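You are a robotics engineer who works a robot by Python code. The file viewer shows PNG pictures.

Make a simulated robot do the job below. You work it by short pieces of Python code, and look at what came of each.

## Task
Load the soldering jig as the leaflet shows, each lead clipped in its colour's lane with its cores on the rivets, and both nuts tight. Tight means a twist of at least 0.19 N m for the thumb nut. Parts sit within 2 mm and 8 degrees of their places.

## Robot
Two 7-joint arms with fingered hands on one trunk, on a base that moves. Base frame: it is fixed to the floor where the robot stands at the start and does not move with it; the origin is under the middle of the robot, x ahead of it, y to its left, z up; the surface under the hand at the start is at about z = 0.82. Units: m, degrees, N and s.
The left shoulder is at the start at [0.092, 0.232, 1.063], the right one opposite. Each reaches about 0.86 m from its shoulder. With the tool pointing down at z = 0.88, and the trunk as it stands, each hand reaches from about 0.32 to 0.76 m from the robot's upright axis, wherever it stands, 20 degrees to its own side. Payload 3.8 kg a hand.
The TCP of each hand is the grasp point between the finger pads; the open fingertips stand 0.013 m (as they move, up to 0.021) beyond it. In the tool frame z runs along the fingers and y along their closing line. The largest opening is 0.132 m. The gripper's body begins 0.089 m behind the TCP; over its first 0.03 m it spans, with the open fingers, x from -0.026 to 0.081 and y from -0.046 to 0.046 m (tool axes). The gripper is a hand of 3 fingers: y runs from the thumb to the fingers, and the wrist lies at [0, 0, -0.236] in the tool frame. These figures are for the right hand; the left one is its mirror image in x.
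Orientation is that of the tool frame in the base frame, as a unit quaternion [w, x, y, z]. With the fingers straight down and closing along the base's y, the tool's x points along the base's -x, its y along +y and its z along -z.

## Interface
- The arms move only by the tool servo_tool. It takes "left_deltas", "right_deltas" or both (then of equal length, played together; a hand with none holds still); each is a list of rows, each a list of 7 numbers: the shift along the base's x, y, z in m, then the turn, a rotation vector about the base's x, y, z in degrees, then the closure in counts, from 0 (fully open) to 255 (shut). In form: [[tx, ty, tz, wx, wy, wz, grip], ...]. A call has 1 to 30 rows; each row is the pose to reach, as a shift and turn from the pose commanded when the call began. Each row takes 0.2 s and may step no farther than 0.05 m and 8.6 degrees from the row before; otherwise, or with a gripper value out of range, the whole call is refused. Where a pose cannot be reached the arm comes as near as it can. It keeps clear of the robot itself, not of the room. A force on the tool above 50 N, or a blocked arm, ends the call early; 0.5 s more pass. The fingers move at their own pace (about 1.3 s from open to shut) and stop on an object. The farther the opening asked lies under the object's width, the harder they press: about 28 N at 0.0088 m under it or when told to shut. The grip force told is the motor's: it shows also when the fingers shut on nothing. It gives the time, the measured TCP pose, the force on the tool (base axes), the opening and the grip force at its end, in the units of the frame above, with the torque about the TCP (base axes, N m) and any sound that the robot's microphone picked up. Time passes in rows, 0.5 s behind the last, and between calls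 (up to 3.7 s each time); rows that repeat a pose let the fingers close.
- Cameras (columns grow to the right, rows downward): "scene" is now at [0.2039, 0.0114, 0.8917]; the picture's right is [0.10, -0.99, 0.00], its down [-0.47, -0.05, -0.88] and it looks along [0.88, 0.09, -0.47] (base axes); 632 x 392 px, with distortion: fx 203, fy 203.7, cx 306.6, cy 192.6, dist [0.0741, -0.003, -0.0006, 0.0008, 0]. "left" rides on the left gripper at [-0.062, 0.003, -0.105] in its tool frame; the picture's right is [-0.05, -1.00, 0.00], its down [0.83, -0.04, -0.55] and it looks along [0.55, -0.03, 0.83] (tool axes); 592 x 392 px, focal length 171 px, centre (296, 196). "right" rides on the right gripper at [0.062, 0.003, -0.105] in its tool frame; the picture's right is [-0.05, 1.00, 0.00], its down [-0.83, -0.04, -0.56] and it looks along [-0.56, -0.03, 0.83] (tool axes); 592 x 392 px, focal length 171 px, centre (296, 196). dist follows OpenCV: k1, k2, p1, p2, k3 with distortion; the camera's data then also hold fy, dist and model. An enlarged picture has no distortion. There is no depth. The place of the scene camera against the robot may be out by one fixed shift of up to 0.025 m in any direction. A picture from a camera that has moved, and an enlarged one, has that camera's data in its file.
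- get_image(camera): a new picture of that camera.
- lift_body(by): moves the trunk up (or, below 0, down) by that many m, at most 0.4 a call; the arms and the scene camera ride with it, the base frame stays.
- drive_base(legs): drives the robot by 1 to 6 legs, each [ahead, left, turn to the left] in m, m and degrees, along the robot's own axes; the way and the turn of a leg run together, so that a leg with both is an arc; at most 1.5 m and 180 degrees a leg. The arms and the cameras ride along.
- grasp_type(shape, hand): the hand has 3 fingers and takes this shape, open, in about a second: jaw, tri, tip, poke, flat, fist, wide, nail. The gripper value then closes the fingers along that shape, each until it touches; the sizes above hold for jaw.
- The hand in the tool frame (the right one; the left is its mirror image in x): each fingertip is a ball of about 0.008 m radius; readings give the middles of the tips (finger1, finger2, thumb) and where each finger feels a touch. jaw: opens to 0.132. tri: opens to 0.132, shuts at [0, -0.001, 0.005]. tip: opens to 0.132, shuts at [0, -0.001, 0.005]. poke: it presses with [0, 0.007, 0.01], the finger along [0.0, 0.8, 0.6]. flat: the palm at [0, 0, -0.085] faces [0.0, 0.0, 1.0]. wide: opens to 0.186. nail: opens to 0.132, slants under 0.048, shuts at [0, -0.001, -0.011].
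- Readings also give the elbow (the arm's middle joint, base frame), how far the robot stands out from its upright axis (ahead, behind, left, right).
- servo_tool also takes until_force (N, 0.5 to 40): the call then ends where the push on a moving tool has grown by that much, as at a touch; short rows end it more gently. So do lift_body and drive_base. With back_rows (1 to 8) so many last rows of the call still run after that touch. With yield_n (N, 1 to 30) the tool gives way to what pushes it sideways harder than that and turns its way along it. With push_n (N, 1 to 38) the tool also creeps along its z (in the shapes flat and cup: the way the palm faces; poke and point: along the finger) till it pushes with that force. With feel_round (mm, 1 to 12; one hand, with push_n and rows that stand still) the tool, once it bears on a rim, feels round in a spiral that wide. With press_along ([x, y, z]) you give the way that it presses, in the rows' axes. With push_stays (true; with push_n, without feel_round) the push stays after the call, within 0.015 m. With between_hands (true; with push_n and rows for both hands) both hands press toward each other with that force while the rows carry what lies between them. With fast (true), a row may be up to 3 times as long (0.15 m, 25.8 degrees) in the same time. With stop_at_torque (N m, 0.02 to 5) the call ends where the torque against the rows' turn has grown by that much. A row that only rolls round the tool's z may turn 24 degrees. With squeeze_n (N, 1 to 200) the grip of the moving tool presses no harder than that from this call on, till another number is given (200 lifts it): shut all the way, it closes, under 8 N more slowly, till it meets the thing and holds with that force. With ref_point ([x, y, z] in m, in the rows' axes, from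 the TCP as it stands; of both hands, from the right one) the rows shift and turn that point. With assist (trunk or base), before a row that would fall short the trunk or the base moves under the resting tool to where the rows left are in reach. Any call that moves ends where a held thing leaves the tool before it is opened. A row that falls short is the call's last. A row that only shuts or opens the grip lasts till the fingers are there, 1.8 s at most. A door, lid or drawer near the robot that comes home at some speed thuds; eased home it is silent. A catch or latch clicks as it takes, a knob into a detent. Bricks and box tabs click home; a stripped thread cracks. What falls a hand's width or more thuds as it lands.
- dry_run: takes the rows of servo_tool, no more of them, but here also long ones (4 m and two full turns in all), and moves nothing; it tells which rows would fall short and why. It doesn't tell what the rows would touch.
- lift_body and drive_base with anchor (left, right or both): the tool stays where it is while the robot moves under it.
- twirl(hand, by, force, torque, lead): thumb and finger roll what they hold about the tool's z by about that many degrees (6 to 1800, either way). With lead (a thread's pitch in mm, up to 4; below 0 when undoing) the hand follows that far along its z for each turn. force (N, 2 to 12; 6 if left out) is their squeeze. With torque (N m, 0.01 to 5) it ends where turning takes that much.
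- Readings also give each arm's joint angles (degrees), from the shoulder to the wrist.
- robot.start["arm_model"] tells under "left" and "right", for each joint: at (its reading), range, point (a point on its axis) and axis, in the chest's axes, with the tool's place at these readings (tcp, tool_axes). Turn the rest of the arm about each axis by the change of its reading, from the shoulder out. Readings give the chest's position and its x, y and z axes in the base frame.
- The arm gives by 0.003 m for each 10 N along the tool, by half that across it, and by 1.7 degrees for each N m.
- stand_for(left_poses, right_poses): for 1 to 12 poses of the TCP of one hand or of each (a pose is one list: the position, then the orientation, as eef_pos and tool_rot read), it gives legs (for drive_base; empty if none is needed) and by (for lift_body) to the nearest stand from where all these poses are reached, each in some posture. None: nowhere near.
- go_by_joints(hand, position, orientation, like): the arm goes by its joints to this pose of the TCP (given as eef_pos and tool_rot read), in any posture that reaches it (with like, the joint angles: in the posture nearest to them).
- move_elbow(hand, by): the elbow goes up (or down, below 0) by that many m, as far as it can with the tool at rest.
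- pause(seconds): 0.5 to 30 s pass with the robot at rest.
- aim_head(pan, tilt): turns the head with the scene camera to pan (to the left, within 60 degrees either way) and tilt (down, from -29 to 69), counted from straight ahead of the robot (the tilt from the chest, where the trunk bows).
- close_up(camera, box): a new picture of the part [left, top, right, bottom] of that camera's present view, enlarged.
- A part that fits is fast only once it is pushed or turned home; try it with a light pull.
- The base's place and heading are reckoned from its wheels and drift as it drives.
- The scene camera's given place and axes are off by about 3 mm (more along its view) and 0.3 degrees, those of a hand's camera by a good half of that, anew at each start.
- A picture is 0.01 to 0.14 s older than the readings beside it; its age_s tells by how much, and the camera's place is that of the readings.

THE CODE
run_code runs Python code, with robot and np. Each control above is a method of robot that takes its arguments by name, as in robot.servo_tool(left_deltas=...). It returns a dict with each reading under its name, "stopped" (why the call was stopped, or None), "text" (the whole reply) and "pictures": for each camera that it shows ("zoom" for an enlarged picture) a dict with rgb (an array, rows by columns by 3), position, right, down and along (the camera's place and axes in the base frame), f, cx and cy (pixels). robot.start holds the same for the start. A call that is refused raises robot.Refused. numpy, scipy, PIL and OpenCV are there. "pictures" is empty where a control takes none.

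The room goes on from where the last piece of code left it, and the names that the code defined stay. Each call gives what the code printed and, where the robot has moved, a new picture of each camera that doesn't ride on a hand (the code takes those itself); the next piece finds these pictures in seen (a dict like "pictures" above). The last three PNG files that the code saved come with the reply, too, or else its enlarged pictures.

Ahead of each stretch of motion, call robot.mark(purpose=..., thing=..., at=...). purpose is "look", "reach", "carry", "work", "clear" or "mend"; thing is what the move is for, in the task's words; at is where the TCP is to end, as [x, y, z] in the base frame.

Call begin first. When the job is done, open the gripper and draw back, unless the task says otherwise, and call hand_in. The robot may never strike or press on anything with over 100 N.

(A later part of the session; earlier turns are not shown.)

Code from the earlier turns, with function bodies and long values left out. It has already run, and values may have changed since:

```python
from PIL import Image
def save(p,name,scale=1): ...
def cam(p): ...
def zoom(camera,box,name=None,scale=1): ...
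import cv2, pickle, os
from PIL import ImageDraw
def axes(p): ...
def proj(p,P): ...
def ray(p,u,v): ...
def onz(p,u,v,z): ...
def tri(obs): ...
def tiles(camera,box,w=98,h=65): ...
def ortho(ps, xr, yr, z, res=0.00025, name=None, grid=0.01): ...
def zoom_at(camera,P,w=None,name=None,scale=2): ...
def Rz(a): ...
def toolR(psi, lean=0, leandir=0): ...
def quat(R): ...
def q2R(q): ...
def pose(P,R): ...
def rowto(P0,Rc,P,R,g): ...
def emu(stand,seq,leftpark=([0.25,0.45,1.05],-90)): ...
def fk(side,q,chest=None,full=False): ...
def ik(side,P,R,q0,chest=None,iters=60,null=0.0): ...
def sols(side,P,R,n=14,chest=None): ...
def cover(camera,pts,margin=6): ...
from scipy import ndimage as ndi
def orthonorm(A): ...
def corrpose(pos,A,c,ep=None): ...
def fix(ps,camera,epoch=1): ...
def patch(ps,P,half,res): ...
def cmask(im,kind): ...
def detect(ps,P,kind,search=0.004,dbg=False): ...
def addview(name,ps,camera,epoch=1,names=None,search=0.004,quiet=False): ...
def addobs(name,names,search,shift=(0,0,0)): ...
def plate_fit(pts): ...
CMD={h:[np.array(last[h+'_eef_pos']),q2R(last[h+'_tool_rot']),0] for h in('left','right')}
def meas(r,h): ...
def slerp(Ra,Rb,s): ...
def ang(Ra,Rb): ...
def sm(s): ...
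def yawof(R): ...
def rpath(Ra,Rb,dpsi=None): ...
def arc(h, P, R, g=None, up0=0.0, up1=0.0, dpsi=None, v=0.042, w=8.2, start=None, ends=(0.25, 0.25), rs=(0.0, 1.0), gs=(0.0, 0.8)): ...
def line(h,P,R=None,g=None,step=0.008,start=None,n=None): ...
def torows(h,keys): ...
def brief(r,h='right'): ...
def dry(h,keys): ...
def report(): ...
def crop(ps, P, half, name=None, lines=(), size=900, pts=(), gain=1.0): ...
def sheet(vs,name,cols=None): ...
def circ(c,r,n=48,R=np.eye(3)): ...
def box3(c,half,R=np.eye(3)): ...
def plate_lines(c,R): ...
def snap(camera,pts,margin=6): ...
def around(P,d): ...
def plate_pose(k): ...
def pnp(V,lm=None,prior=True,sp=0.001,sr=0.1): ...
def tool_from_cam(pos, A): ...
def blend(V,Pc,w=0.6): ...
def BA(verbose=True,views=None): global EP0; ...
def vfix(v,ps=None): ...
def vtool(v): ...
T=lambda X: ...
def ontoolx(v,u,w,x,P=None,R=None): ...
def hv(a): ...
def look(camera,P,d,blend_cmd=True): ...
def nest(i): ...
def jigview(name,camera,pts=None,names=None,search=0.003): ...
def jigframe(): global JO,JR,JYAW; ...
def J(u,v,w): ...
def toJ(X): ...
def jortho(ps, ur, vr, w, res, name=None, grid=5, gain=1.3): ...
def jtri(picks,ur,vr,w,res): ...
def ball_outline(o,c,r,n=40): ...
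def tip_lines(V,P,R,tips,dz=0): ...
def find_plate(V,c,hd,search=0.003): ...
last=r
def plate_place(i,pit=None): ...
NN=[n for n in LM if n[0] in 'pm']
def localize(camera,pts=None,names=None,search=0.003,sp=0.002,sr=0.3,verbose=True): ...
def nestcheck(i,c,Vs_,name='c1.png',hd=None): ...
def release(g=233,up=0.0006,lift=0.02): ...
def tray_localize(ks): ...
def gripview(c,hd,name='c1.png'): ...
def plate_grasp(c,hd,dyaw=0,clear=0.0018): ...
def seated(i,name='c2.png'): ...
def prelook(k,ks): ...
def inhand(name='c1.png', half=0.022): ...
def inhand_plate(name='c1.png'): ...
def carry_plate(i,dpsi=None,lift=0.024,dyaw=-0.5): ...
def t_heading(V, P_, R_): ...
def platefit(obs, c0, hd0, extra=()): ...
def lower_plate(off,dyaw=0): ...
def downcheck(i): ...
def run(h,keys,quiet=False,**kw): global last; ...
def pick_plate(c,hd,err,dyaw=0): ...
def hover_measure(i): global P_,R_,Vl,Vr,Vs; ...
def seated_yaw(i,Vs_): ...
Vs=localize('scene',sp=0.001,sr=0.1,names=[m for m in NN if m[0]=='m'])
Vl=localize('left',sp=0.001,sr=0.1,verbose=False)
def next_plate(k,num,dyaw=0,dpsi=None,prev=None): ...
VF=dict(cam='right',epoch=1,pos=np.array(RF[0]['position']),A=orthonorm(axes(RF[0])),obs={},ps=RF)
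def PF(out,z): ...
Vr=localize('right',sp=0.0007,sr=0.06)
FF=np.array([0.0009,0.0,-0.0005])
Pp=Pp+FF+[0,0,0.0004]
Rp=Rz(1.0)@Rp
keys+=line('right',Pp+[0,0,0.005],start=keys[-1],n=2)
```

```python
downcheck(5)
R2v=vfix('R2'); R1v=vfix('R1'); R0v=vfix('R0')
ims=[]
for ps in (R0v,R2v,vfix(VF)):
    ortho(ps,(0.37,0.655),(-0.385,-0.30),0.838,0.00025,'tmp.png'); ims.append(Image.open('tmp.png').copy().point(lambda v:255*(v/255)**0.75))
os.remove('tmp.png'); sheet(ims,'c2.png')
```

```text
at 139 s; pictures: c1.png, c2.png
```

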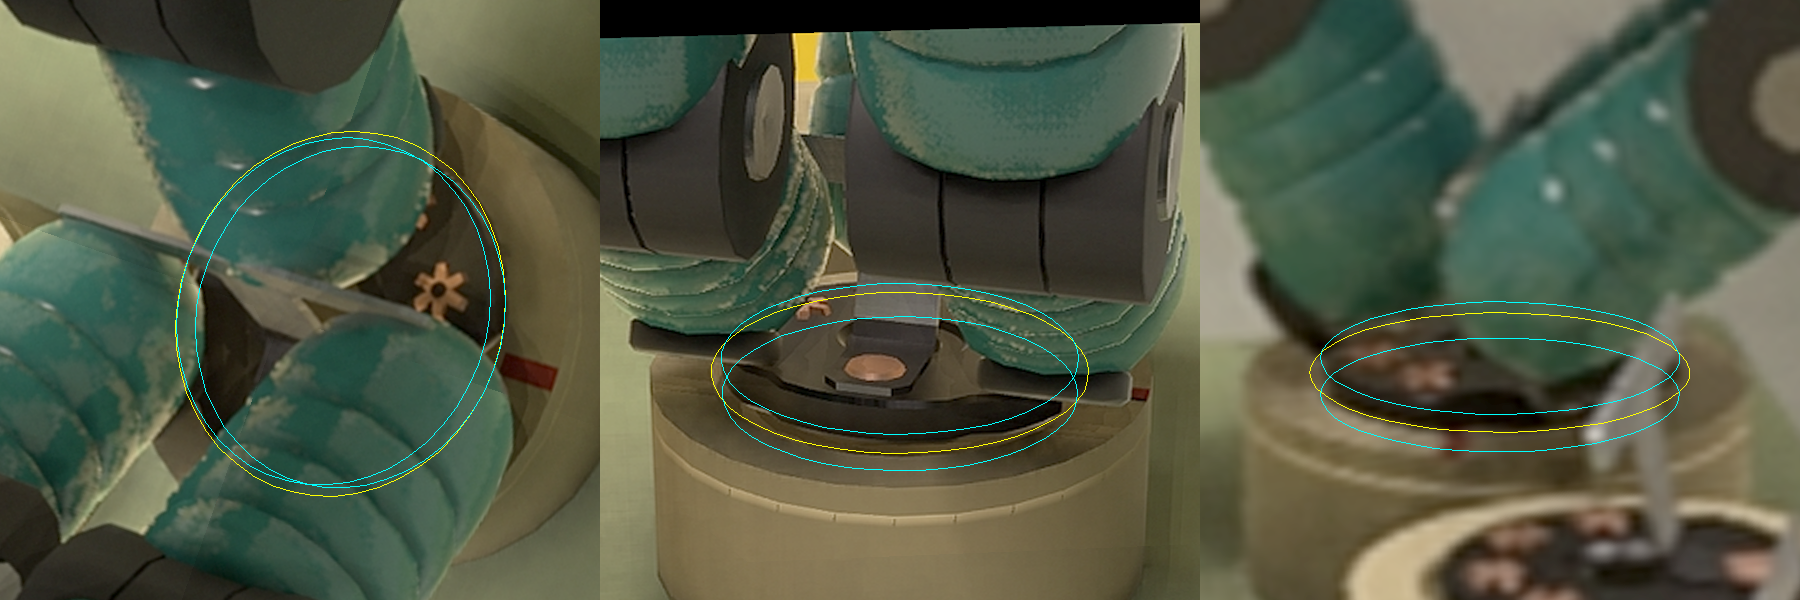

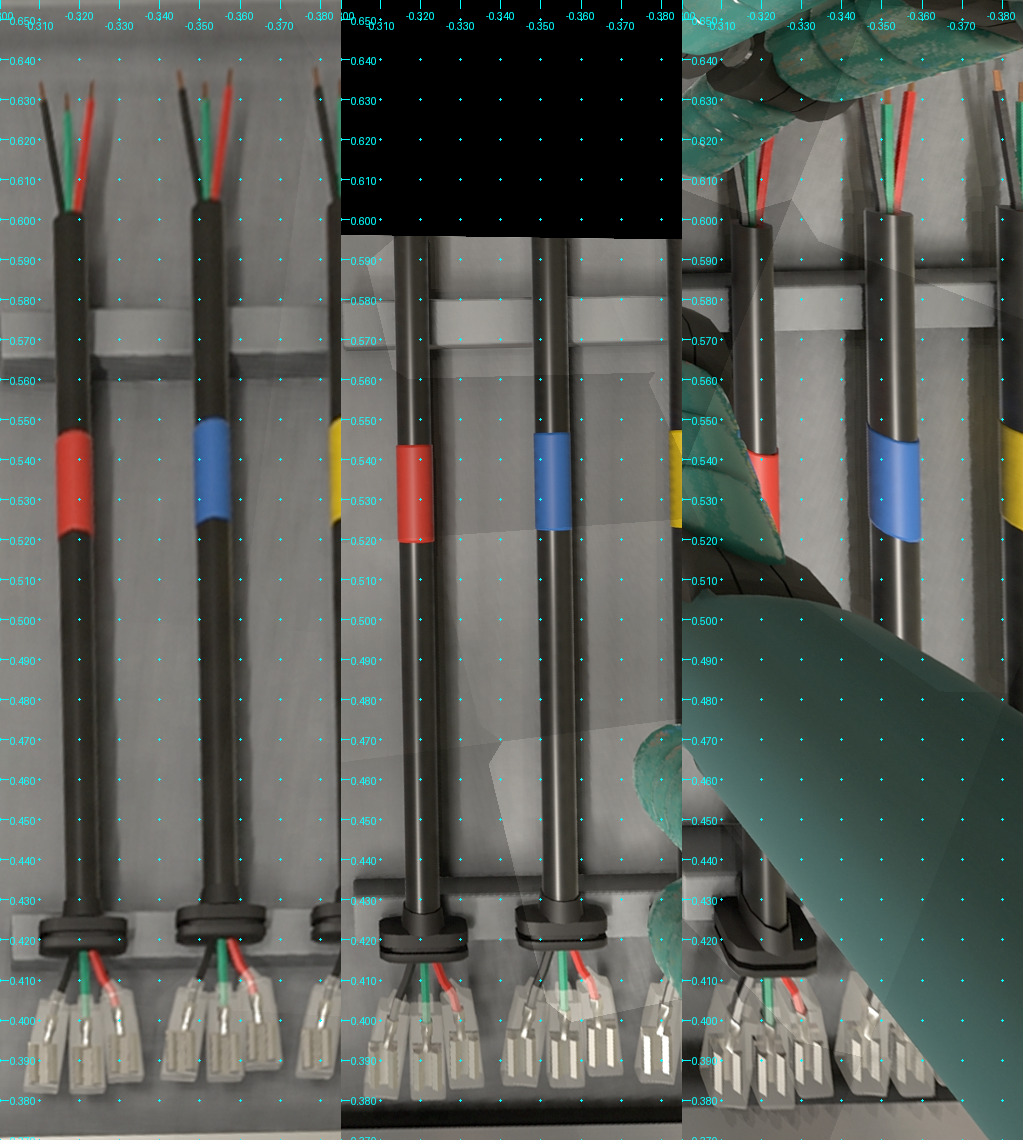

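```python
LCOL=['red','blue','yellow','yellow','blue','red']
def band_detect(ps,P,kind,search=0.005,yaw=1.0):
    im,back=patch(ps,P,0.017+search,0.00015)
    if im is None: return None
    s=cmask(im,kind); valid=im.sum(2)>0
    hi=np.percentile(s[valid],96); lo=np.median(s[valid])
    if hi-lo<0.15: return None
    m=ndi.binary_fill_holes(ndi.binary_closing((s>lo+0.4*(hi-lo))&valid,iterations=5)); lab,k=ndi.label(m); best=None
    for i in range(1,k+1):
        c=lab==i; a=c.sum()*0.0225
        if a<170 or a>520 or (c&~ndi.binary_erosion(valid,iterations=3)).any(): continue
        X=back(*ndi.center_of_mass(c)); d=np.linalg.norm(X-P)
        if d<search and (best is None or d<best[0]): best=(d,X,a)
    return best
BAND=[]
for j in range(6):
    P=np.array([0.534,-0.3188-0.0344*j,0.839]); obs=[];nm=[]
    for v in ('R0','R1','R2','L0','L1'):
        ps=vfix(v); b=band_detect(ps,P,LCOL[j])
        if b: obs.append((ps[0],*proj(ps[0],b[1]))); nm.append(v)
    X,e=tri(obs); BAND.append(X); print(j,np.round(X,4),nm,np.round(np.array(e)*1e3,2))
ims=[]
for v in ('R0','R2','L0'):
    ortho(vfix(v),(0.405,0.44),(-0.515,-0.305),0.843,0.00012,'tmp.png',0.005); ims.append(Image.open('tmp.png').copy().point(lambda v:255*(v/255)**0.6))
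os.remove('tmp.png'); sheet(ims,'c2.png',1)
Vs2=look('scene',[0.42,-0.34,0.84],0.03); crop(vfix(Vs2),[0.42,-0.335,0.84],0.035,'c1.png',size=(1200,500),gain=1.6);
```

```text
0 [ 0.5323 -0.318   0.8402] ['R0', 'R1', 'R2', 'L0'] [0.71 0.61 0.72 0.96]
1 [ 0.5348 -0.3532  0.8379] ['R0', 'R1', 'R2', 'L0'] [2.38 2.67 0.33 0.44]
2 [ 0.5358 -0.3861  0.84  ] ['R0', 'R2', 'L0'] [0.89 0.43 0.71]
3 [ 0.5365 -0.4195  0.8403] ['R0', 'R1', 'R2', 'L0'] [0.83 0.4  0.43 0.82]
4 [ 0.5368 -0.453   0.8411] ['R0', 'R1', 'R2'] [0.56 0.18 0.41]
5 [ 0.5352 -0.4875  0.8408] ['R0', 'R1', 'R2'] [0.57 0.12 0.49]
at 139 s; pictures: c2.png, c1.png
```

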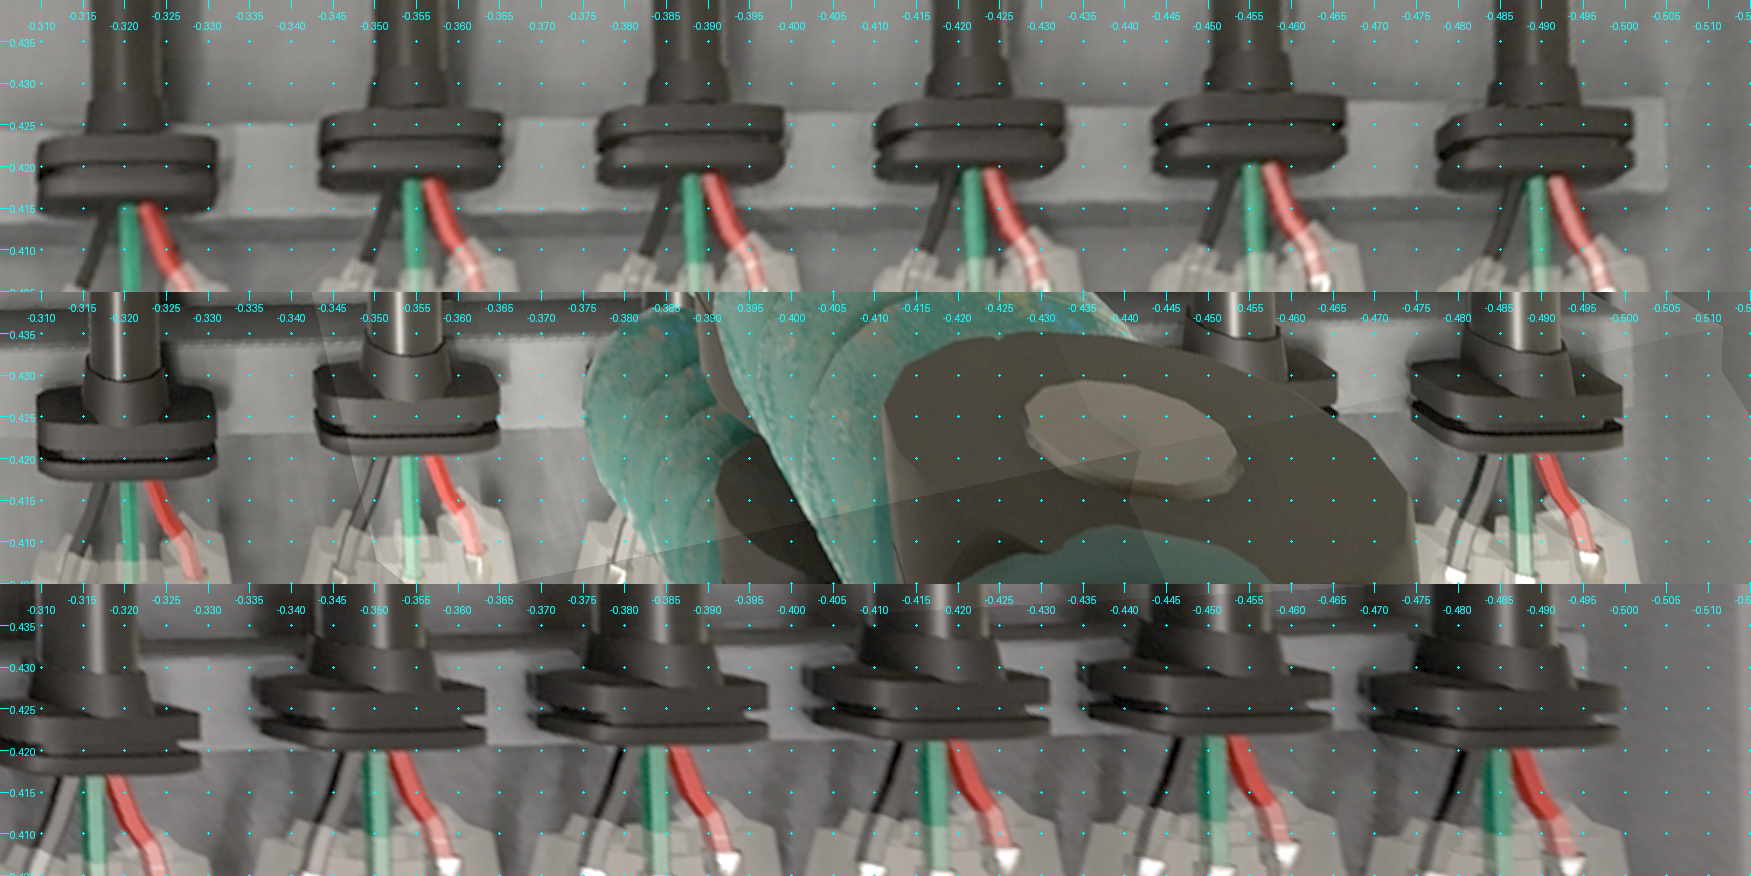

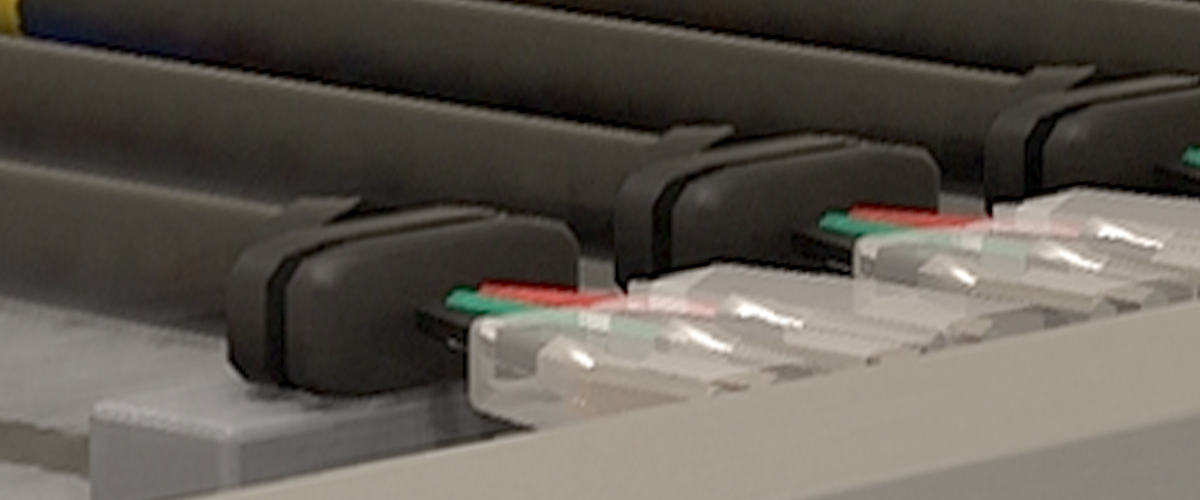

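```python
GROM=[np.array(p+[0.838]) for p in ([0.4208,-0.3203],[0.4238,-0.3542],[0.4245,-0.3879],[0.4247,-0.4215],[0.4256,-0.4550],[0.4243,-0.4890])]
LYAW=[0.85,0.55,0.6,0.7,0.7,0.6]; LANE=[3,4,5,0,2,1]; GD=0.0926; BD=0.1108
def lead_grasp(g,yaw):
    R=toolR(yaw); return g+hv(yaw)*GD+[0,0,0.0048]-R[:,1]*(-0.0005),R
keys=release(up=-0.0005)
robot.mark(purpose="clear", thing="plate 6", at=keys[-1][0].tolist())
r=run('right',keys,quiet=True)
Pg,Rg=lead_grasp(GROM[0],LYAW[0])
robot.mark(purpose="reach", thing="red lead", at=Pg.tolist())
keys=arc('right',Pg+[0,0,0.04],Rg,g=226,up0=0.07,up1=0.05,ends=(0.5,0.5)); keys+=line('right',Pg+[0,0,0.032],start=keys[-1],n=1); print(len(keys)); dry('right',keys)
r=run('right',keys)
```

```text
14
every row is in reach
t 144.2 stop: None | pos [ 0.5122 -0.3188  0.875 ] err mm [-1.2 -0.4  0.2] rot err [-0.2 -0.2 -0. ] F [0.1, -0.8, -0.2] M [0.0, -0.01, 0.01] w 0.0132 gf 0.1
   tips [[0.0121, 0.0152, 0.0047], [-0.0121, 0.0149, 0.005], [0.0001, -0.0161, 0.0031]] q [115.5, 104.3, -89.2, 88.8, -75.5, 85.3, 118.7]
   > right joints allow a turn about the tool's z of: [50.0, -290.0]
at 144 s; pictures: scene
```

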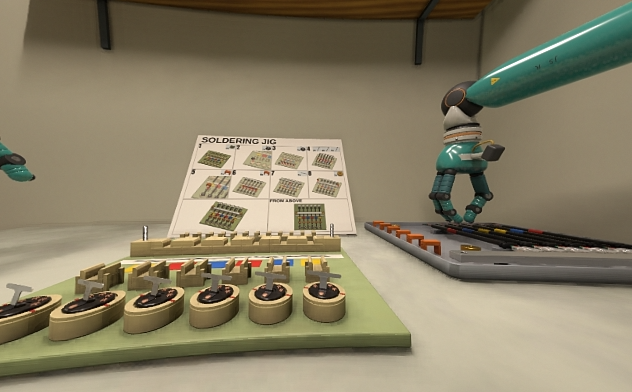

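```python
seated(5)
def lead_lines(g,yaw,R=None):
    R=Rz(yaw) if R is None else R; L=[box3(g,[0.0035,0.0108,0.005],R)]
    for s in (-1,1): L.append(g+np.array([[0.0035,s*0.004,0],[0.1785,s*0.004,0]])@R.T)
    Rc=R@np.array([[0,0,1],[0,1,0],[-1,0,0]])
    for d in (BD-0.012,BD+0.012): L.append(circ(g+R[:,0]*d,0.0044,R=Rc))
    L.append(circ(g+R[:,0]*0.1785,0.004,R=Rc)); return L
def leadview(g,yaw,camera='right'):
    pts=[g+hv(yaw)*d+hv(yaw+90)*s+[0,0,z] for d in (-0.015,0.22) for s in (-0.02,0.02) for z in (-0.005,0.005)]
    ps=cover(camera,pts,2); V=dict(cam=camera,epoch=1,pos=np.array(ps[0]['position']),A=orthonorm(axes(ps[0])),obs={},ps=ps)
    if camera=='right': blend(V,CMD['right'][0])
    return V
def lstrip(V,g,yaw,w=0.0,ur=(-15,220),vr=(-16,16),res=0.13,gain=1.6,grid=5,R=None):
    R=Rz(yaw) if R is None else R
    ps=[dict(p,position=(p['position']-g)@R,right=p['right']@R,down=p['down']@R,along=p['along']@R) for p in vfix(V)]
    out=ortho(ps,(ur[0]*1e-3,ur[1]*1e-3),(vr[0]*1e-3,vr[1]*1e-3),w*1e-3,res*1e-3)
    im=Image.fromarray((255*(out/255.)**(1/gain)).astype(np.uint8)).transpose(Image.ROTATE_270); d=ImageDraw.Draw(im)   # lead's +x to the right, +y up
    for u in np.arange(np.ceil(ur[0]/grid)*grid,ur[1],grid):
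        x=(u-ur[0])/res
        if u%10==0: d.text((x-6,1),'%d'%u,fill=(0,255,255))
        for v in (-10,-4,0,4,10):
            y=(vr[1]-v)/res; d.point([(x,y),(x+1,y),(x-1,y)],fill=(0,255,255))
    return im,out
V=leadview(GROM[0],LYAW[0]); P_,R_=vtool(V); print(np.round((P_-CMD['right'][0])*1e3,2),yawof(R_))
Vs2=look('scene',Pg+[0,0,0.01],0.035)
cs=crop(vfix(Vs2),Pg+[0,0,0.008],0.06,lines=lead_lines(GROM[0],LYAW[0])+tip_lines(Vs2,P_,R_,last['right_fingertips']),size=(1808,700),gain=1.4)['im']
a_=lstrip(V,GROM[0],LYAW[0])[0]; b_=lstrip(V,GROM[0],LYAW[0],4.5)[0]
S=Image.new('RGB',(1808,700+2*a_.size[1])); S.paste(a_,(0,0)); S.paste(b_,(0,a_.size[1])); S.paste(cs,(0,2*a_.size[1])); S.save('c1.png')
```

```text
[-0.42 -0.21  0.01] 0.7437261849410254
at 144 s; pictures: c2.png, c1.png
```

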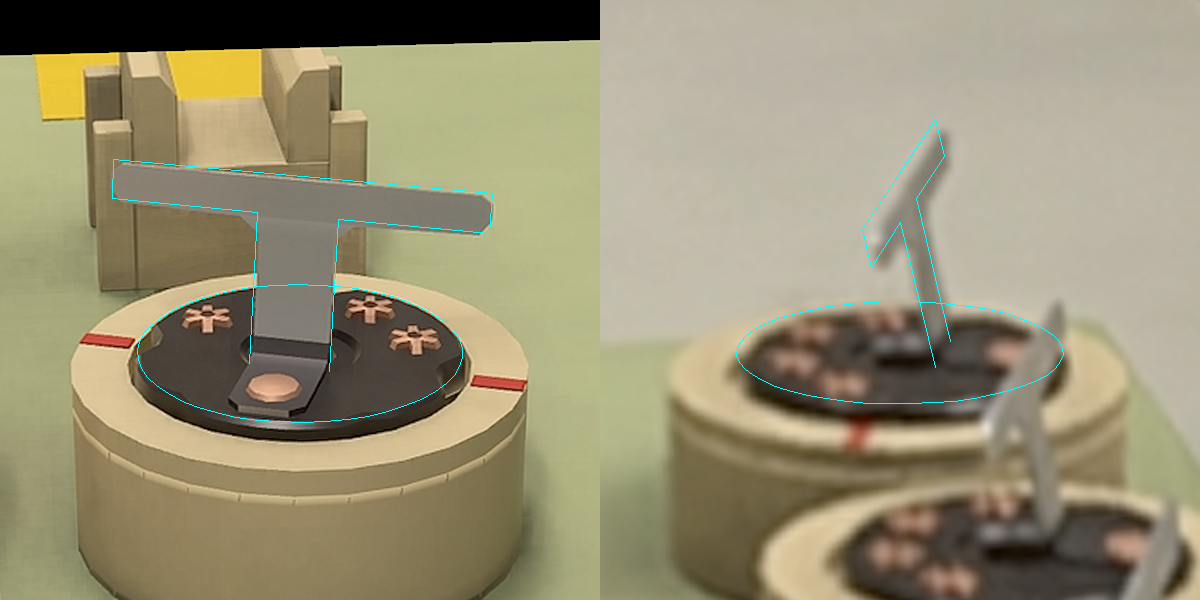

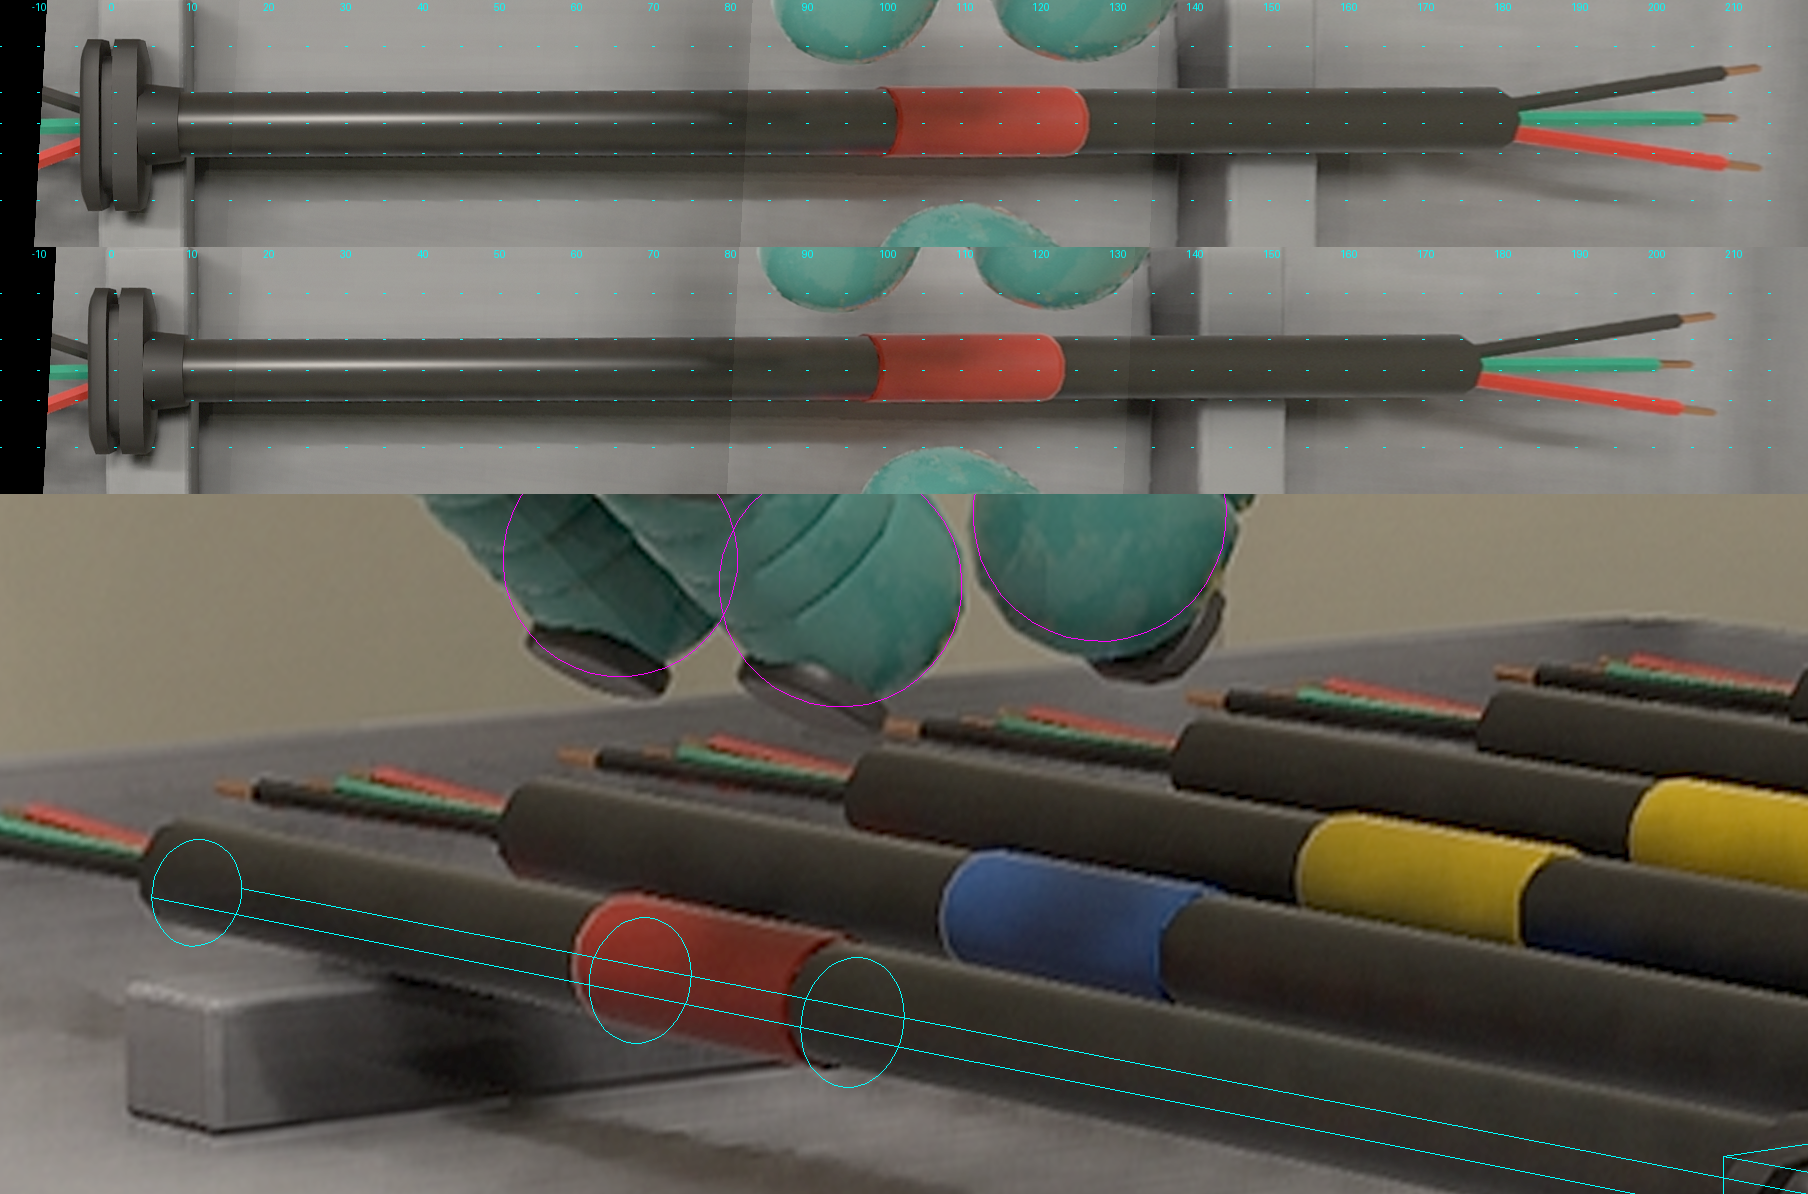

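```python
def pick_lead(g,yaw,err):
    Pg,Rg=lead_grasp(g,yaw); Pg=Pg-err
    keys=line('right',Pg+[0,0,0.014],Rg,n=1); keys+=line('right',Pg,Rg,start=keys[-1],n=3)
    keys+=[(Pg,Rg,255)]*2
    return run('right',keys,squeeze_n=10)
g0=GROM[0]+hv(LYAW[0])*0.0006+hv(LYAW[0]+90)*(-0.0002); y0=LYAW[0]+0.27
r=pick_lead(g0,y0,P_-CMD['right'][0])
```

```text
t 146.5 stop: None | pos [ 0.5145 -0.3183  0.8429] err mm [ 0.1 -0.3  0.1] rot err [-0.2 -0.3 -0.3] F [0.8, 0.5, -0.5] M [0.0, 0.02, -0.02] w 0.0043 gf 10.5
   tips [[0.0113, 0.0108, 0.0055], [-0.0124, 0.0111, 0.0044], [-0.0001, -0.0101, 0.0039]] q [112.1, 103.5, -90.5, 89.5, -75.7, 80.3, 118.9]
   > left_mean force: [0.16, 0.1, 0.27]
   > right_mean force: [0.25, 0.46, -0.02]
   > right_touch: [[0.01, 0.0056, 0.0051], [-0.012, 0.0049, 0.0051], [0.0001, -0.0043, 0.0043]]
   > right joints allow a turn about the tool's z of: [50.0, -290.0]
at 147 s; pictures: scene
```

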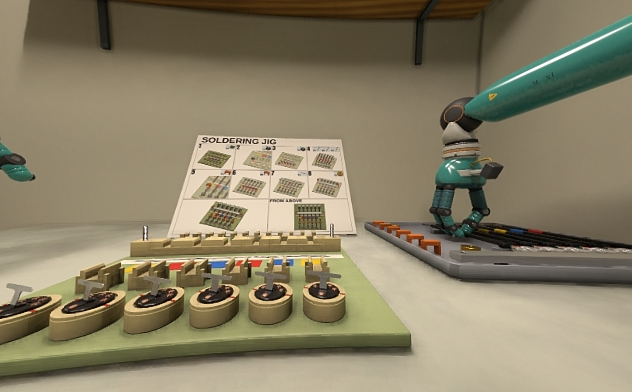

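```python
def lead_inhand(name='c1.png'):
    # the lead in the tool frame: origin where the grommet should be, x toward the cores
    Pc,Rc,_=CMD['right']; g=Pc+Rc@[GD,-0.0005,0.0042]; yaw=yawof(Rc)
    V=leadview(g,yaw); P_,R_=vtool(V); g=P_+R_@[GD,-0.0005,0.0042]; RL_=R_@np.diag([-1.,1,-1])
    Vs2=look('scene',P_,0.045)
    cs=crop(vfix(Vs2),P_-[0,0,0.004],0.07,lines=lead_lines(g,0,RL_),size=(1808,600),gain=1.4)['im']
    a_=lstrip(V,g,0,R=RL_)[0]; b_=lstrip(V,g,0,4.4,R=RL_)[0]
    S=Image.new('RGB',(1808,600+2*a_.size[1])); S.paste(a_,(0,0)); S.paste(b_,(0,a_.size[1])); S.paste(cs,(0,2*a_.size[1])); S.save(name)
    return V
V=lead_inhand()
```

```text
at 147 s; pictures: c1.png
```

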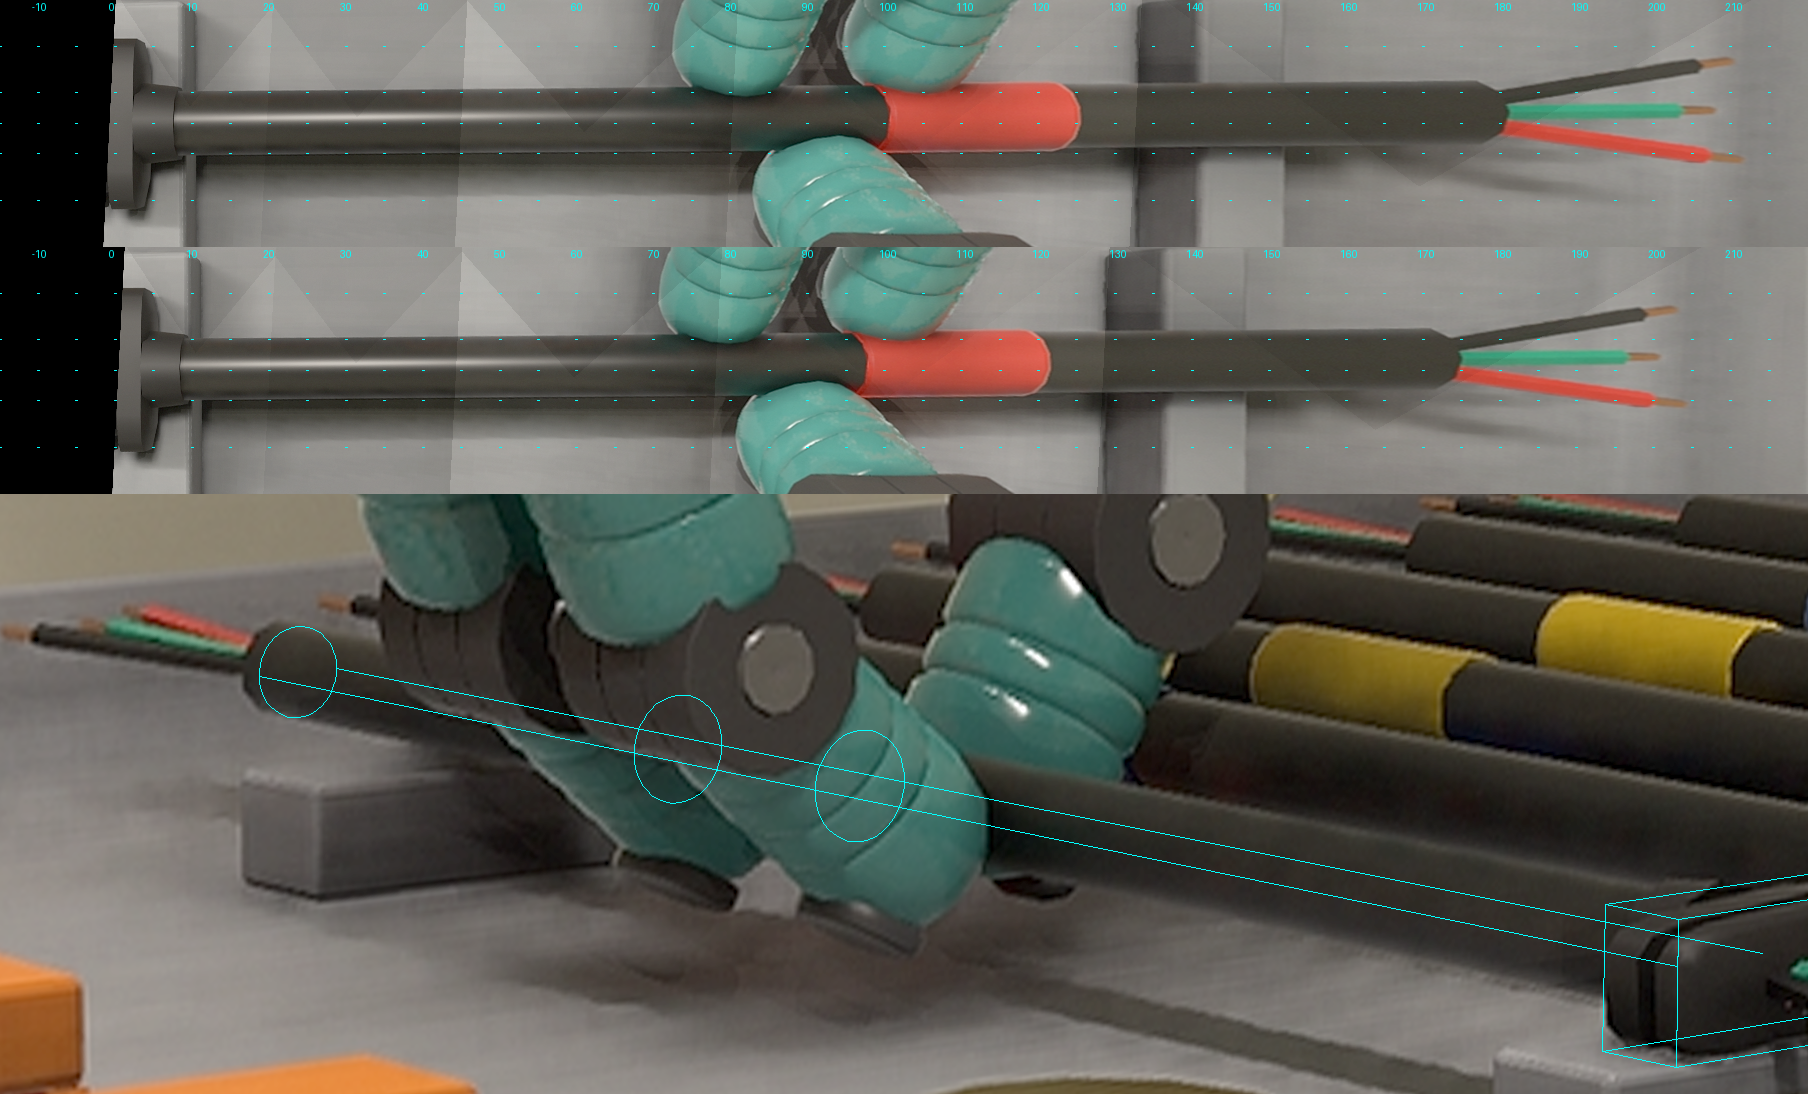

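```python
Pc,Rc,_=CMD['right']; P1=Pc-[0,0,0.0016]
r=run('right',[(Pc,Rc,236),(P1,Rc,236),(P1,Rc,255),(P1,Rc,255)],squeeze_n=8)
Pp=J(216.6-92.6,105-42*LANE[0],20)
robot.mark(purpose="carry", thing="red lead to the red lane", at=Pp.tolist())
r=run('right',line('right',P1+[0,0,0.012],n=3))
```

```text
t 148.4 stop: None | pos [ 0.5159 -0.3176  0.8424] err mm [1.5 0.4 1.2] rot err [-0.2 -0.2 -0.3] F [-0.5, 0.7, -0.1] M [0.03, -0.01, -0.03] w 0.0034 gf 8.6
   tips [[0.0118, 0.0099, 0.0057], [-0.0124, 0.0111, 0.0044], [-0.0001, -0.0101, 0.0039]] q [111.8, 103.5, -90.5, 89.5, -75.7, 80.0, 118.9]
   > left_mean force: [0.18, 0.04, -0.08]
   > right_mean force: [0.27, 0.18, 0.28]
   > right_touch: [[0.0105, 0.0053, 0.0044], [-0.0119, 0.0044, 0.0042], [-0.0001, -0.0049, 0.0028]]
   > right joints allow a turn about the tool's z of: [50.0, -290.0]
t 149.4 stop: None | pos [ 0.5135 -0.3183  0.8532] err mm [-0.9 -0.3  0. ] rot err [-0.2 -0.2 -0.3] F [0.6, 0.0, -0.4] M [0.0, 0.01, 0.0] w 0.0036 gf 8.6
   tips [[0.0118, 0.0099, 0.0057], [-0.0124, 0.0111, 0.0044], [-0.0001, -0.0101, 0.0039]] q [112.6, 103.8, -89.6, 89.4, -75.7, 81.8, 118.9]
   > right_touch: [[0.0112, 0.0061, 0.0046], [-0.0112, 0.005, 0.004], [-0.0001, -0.0044, 0.0038]]
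   > right joints allow a turn about the tool's z of: [50.0, -290.0]
at 149 s; pictures: scene
```

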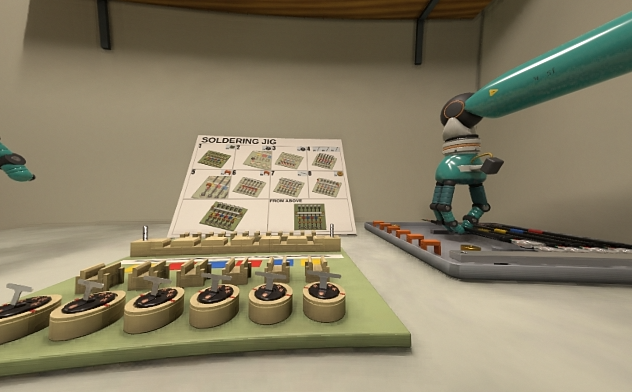

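```python
V=lead_inhand()
```

```text
at 149 s; pictures: c1.png
```

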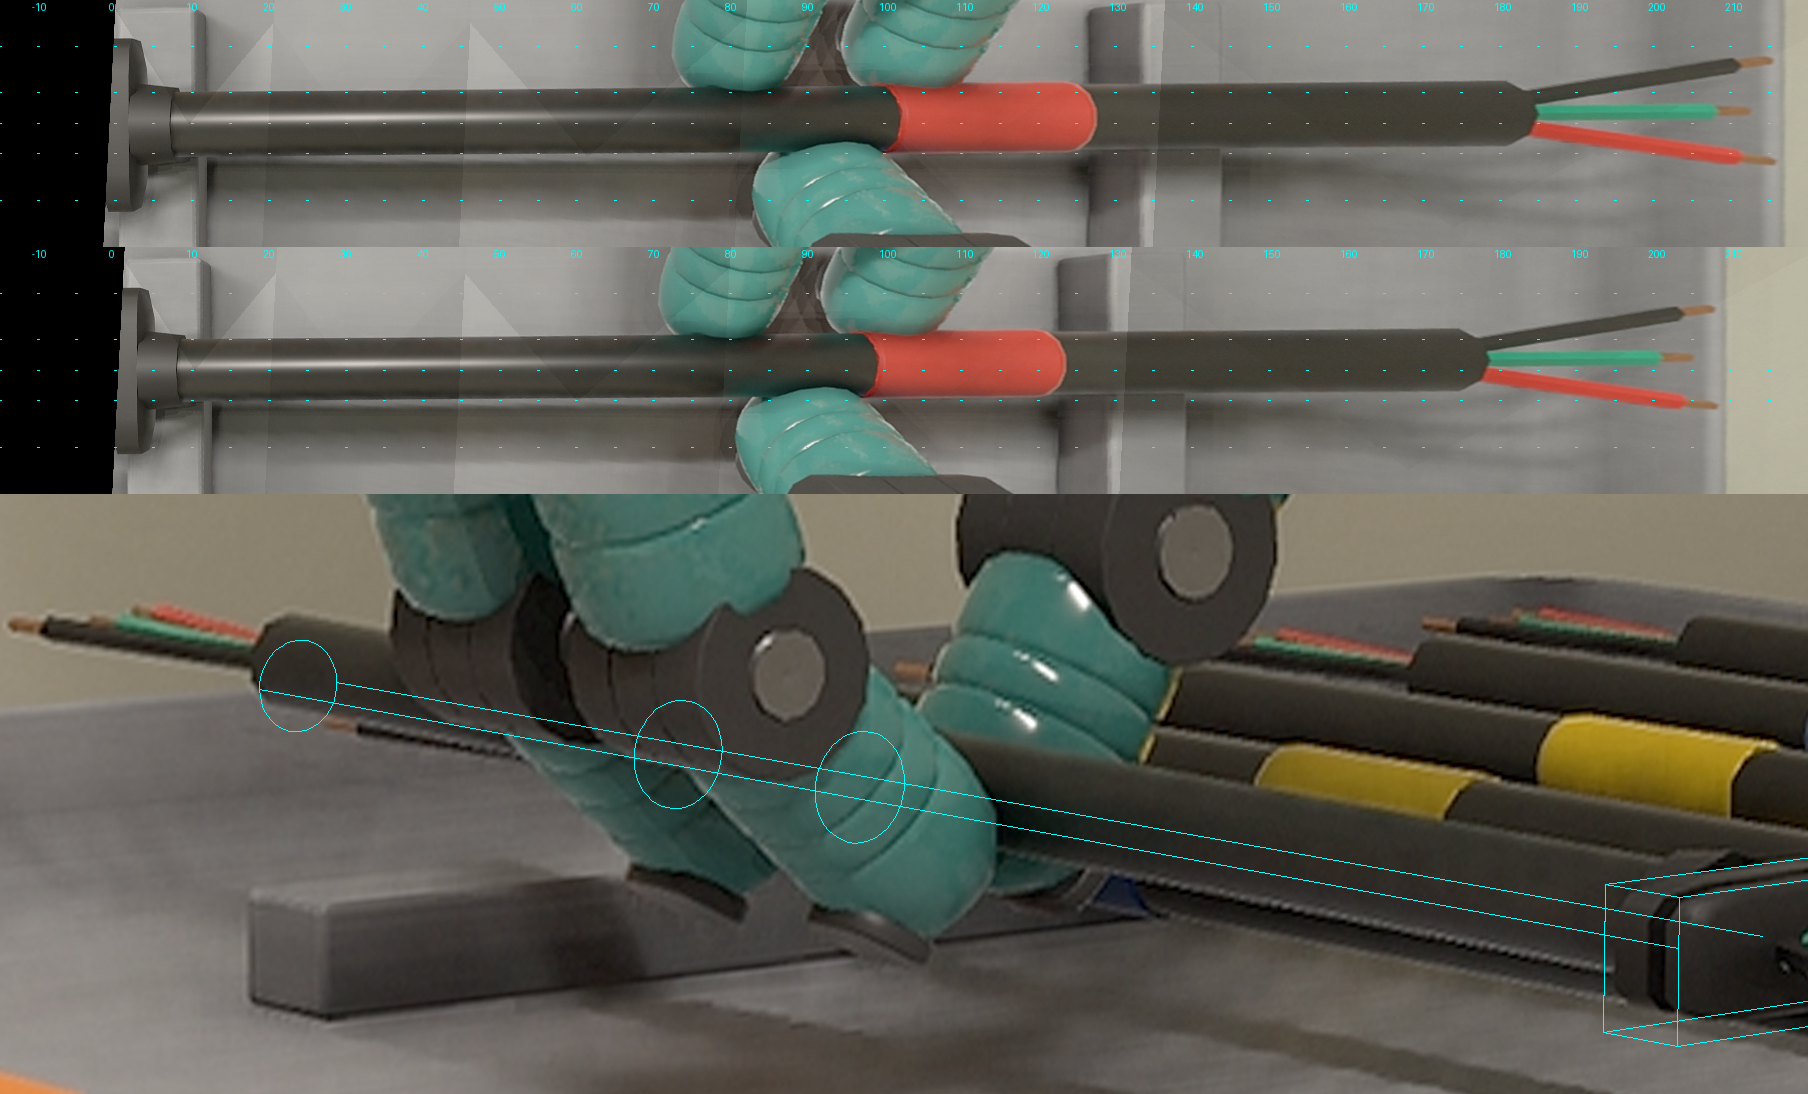

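```python
def lead_measure(V,g,R,kind,ranges=((15,68),(130,170)),verbose=True):
    res=0.1; ur=(0,215); vr=(-10,10)
    out=lstrip(V,g,0,0,ur,vr,res,R=R)[1].astype(np.float32); us=ur[1]-np.arange(out.shape[0])*res; vs=vr[1]-np.arange(out.shape[1])*res
    G=np.log(cv2.GaussianBlur(out.mean(2),(0,0),1.2)+8); D=np.gradient(G,axis=1)
    m=np.zeros(len(us),bool)
    for a,b in ranges: m|=(us>a)&(us<b)
    m&=out[:,100].sum(1)>0; rows=np.where(m)[0][::4]; best=(-1e9,)
    for s in np.arange(-2.0,2.01,0.04):
        o=np.arange(-3.5,3.51,0.05)[:,None]; c=o+np.tan(np.radians(s))*(us[rows]-GD*1e3)[None]
        f=lambda v: ndi.map_coordinates(D,[np.broadcast_to(rows,c.shape),(vr[1]-v)/res],order=1)
        sc=np.max([(np.clip(-f(c+r),-.08,.08)+np.clip(f(c-r),-.08,.08)).mean(1) for r in (4.0,4.15,4.3)],0); k=sc.argmax()
        if sc[k]>best[0]: best=(sc[k],o[k,0],s)
    out=lstrip(V,g,0,4.4,(90,132),(best[1]-0.8,best[1]+0.8),0.05,R=R)[1]; s=cmask(out,kind).mean(1); us=132-np.arange(len(s))*0.05
    lab,k=ndi.label(s>(np.percentile(s,80)+np.percentile(s,15))/2); big=np.argmax(np.bincount(lab)[1:])+1; e=us[lab==big]
    if verbose: print('lateral at grip %.2f  yaw %.2f  score %.3f  band %.1f..%.1f centre %.1f'%(best[1],best[2],best[0],e.min(),e.max(),(e.min()+e.max())/2))
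    return best[1]*1e-3,best[2],(e.min()+e.max())/2*1e-3
BD=0.1103
def measure_inhand(V,kind,z=0.004):
    global LIH
    P_,R_=vtool(V); g=P_+R_@[GD,-0.0005,z]; RL_=R_@np.diag([-1.,1,-1])
    lat,yw,bc=lead_measure(V,g,RL_,kind)
    LIH=(np.array([GD-(bc-BD),-0.0005+lat-np.tan(np.radians(yw))*GD,z]),yw); print('grommet in tool',np.round(LIH[0]*1e3,2),'yaw',round(yw,2))
measure_inhand(V,'red')
def lead_place(i,du=0,w=16.2):
    R=toolR(JYAW+180-LIH[1]); return J(216.6+du,105-42*i,w)-R@LIH[0],R
def clearance(keys):
    m=[9,9,9]
    for P,R,_ in keys:
        for d in np.linspace(-0.122,0.135,12):
            X=P+R[:,0]*d
            m[0]=min(m[0],X[1]+0.57)
            m[1]=min(m[1],np.hypot(max(0,-0.112-X[1]),max(0,0.535+0.6*(X[2]-0.83)-X[0])*0.85))
            m[2]=min(m[2],min(np.linalg.norm(X-J(160,s*140,42)) for s in(-1,1)))
    print('clear of wall, leaflet, studs',np.round(m,3))
def carry_lead(i,lift=0.026,ff=(0.0003,0.0003,0)):
    Pp,Rp=lead_place(i,2,29); Pp=Pp+ff
    keys=line('right',CMD['right'][0]+[0,0,lift],step=0.013)
    keys+=arc('right',Pp+[0,0,0.022],Rp,up0=0.06,up1=0.05,start=keys[-1],v=0.036,w=8.3,dpsi=yawof(Rp)%360-yawof(CMD['right'][1]),ends=(0,0.4),rs=(0.06,0.95)); keys+=line('right',Pp,start=keys[-1],n=2)
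    print(len(keys)); clearance(keys); return keys
keys=carry_lead(3,0.014)
k2=[k for k in keys if yawof(k[1])%360<178]; dry('right',k2)
```

```text
lateral at grip 0.65  yaw 0.48  score 0.151  band 98.8..123.3 centre 111.1
grommet in tool [91.8  -0.63  4.  ] yaw 0.48
29
clear of wall, leaflet, studs [0.249 0.027 0.044]
every row is in reach
at 149 s; pictures: scene
```

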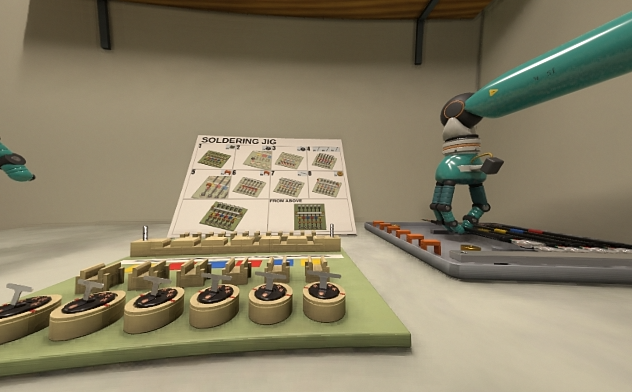

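```python
measure_inhand(V,'red',0.0035)
keys=carry_lead(3,0.014)
r=run('right',keys)
```

```text
lateral at grip 0.70  yaw 0.44  score 0.151  band 98.5..122.9 centre 110.7
grommet in tool [92.2  -0.51  3.5 ] yaw 0.44
29
clear of wall, leaflet, studs [0.249 0.026 0.044]
t 155.5 stop: None | pos [0.3676 0.0832 0.8638] err mm [ 0.4 -1.3 -0.9] rot err [-0.   0.5 -0.6] F [-0.1, -0.2, -0.2] M [0.04, 0.04, 0.01] w 0.0037 gf 8.7
   tips [[0.0118, 0.0099, 0.0057], [-0.0124, 0.0111, 0.0044], [-0.0001, -0.0101, 0.0039]] q [121.4, 57.1, -78.2, 105.3, -79.8, 88.0, 4.7]
   > right_touch: [[0.0102, 0.0047, 0.0039], [-0.0116, 0.0049, 0.0047], [0.0004, -0.0041, 0.003]]
   > right joints allow a turn about the tool's z of: [170.0, -170.0]
at 156 s; pictures: scene
```

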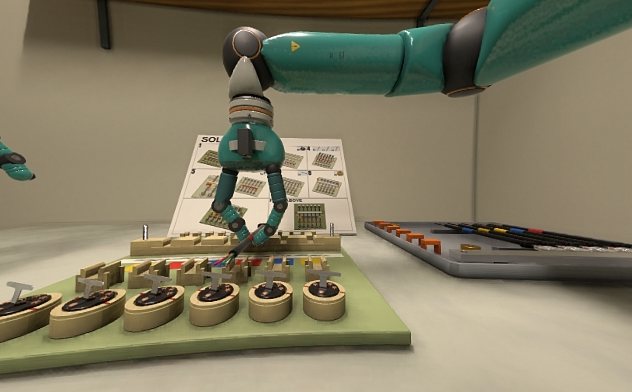

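```python
def lead_hover(i,kind,name='c1.png'):
    global Vr,Vs,Vl
    Vr=localize('right',pts=[J(u,v,w) for u in (-20,125) for v in (-125,125) for w in (0,30)],sp=0.0007,sr=0.05)
    Vr['ps']=Vr['ps']+cover('right',[J(u,105-42*i+v,w) for u in (0,235) for v in (-18,18) for w in (10,35)],2)
    P_,R_=vtool(Vr); print('tool-cmd',np.round((P_-CMD['right'][0])*1e3,2))
    measure_inhand(Vr,kind,LIH[0][2])
    g=P_+R_@LIH[0]; RL_=R_@np.diag([-1.,1,-1])@Rz(LIH[1]); tipc=g+RL_[:,0]*0.1613
    print('grommet',toJ(g),'at clip block',toJ(tipc),'lane',105-42*i)
    Vs=localize('scene',sp=0.001,sr=0.1,names=[m for m in NN if m[0]=='m'],verbose=False); Vl=localize('left',sp=0.001,sr=0.1,verbose=False)
    v0=105-42*i; L=lead_lines(g,0,RL_)
    a_=crop(vfix(Vl),J(216.6,v0,20),0.025,lines=L,size=600,gain=1.6)
    b_=crop(vfix(Vs),J(40,v0,22),0.028,lines=L,size=600,gain=1.4)
    c_=crop(vfix(Vr),J(25,v0,20),0.03,lines=L,size=600,gain=1.4)
    sheet([a_,b_,c_],name); return g,RL_
g,RL_=lead_hover(3,'red')
```

```text
right 9 of 9 med 0.06 [ 0.53 -0.17 -0.73] [-0.04 -0.    0.03]
tool-cmd [-0.2  -0.79  0.09]
lateral at grip 0.60  yaw 0.40  score 0.132  band 98.8..123.3 centre 111.1
grommet in tool [91.82 -0.55  3.5 ] yaw 0.4
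grommet [218.3 -22.4  28.5] at clip block [ 57.  -20.6  29.5] lane -21
at 156 s; pictures: c1.png
```

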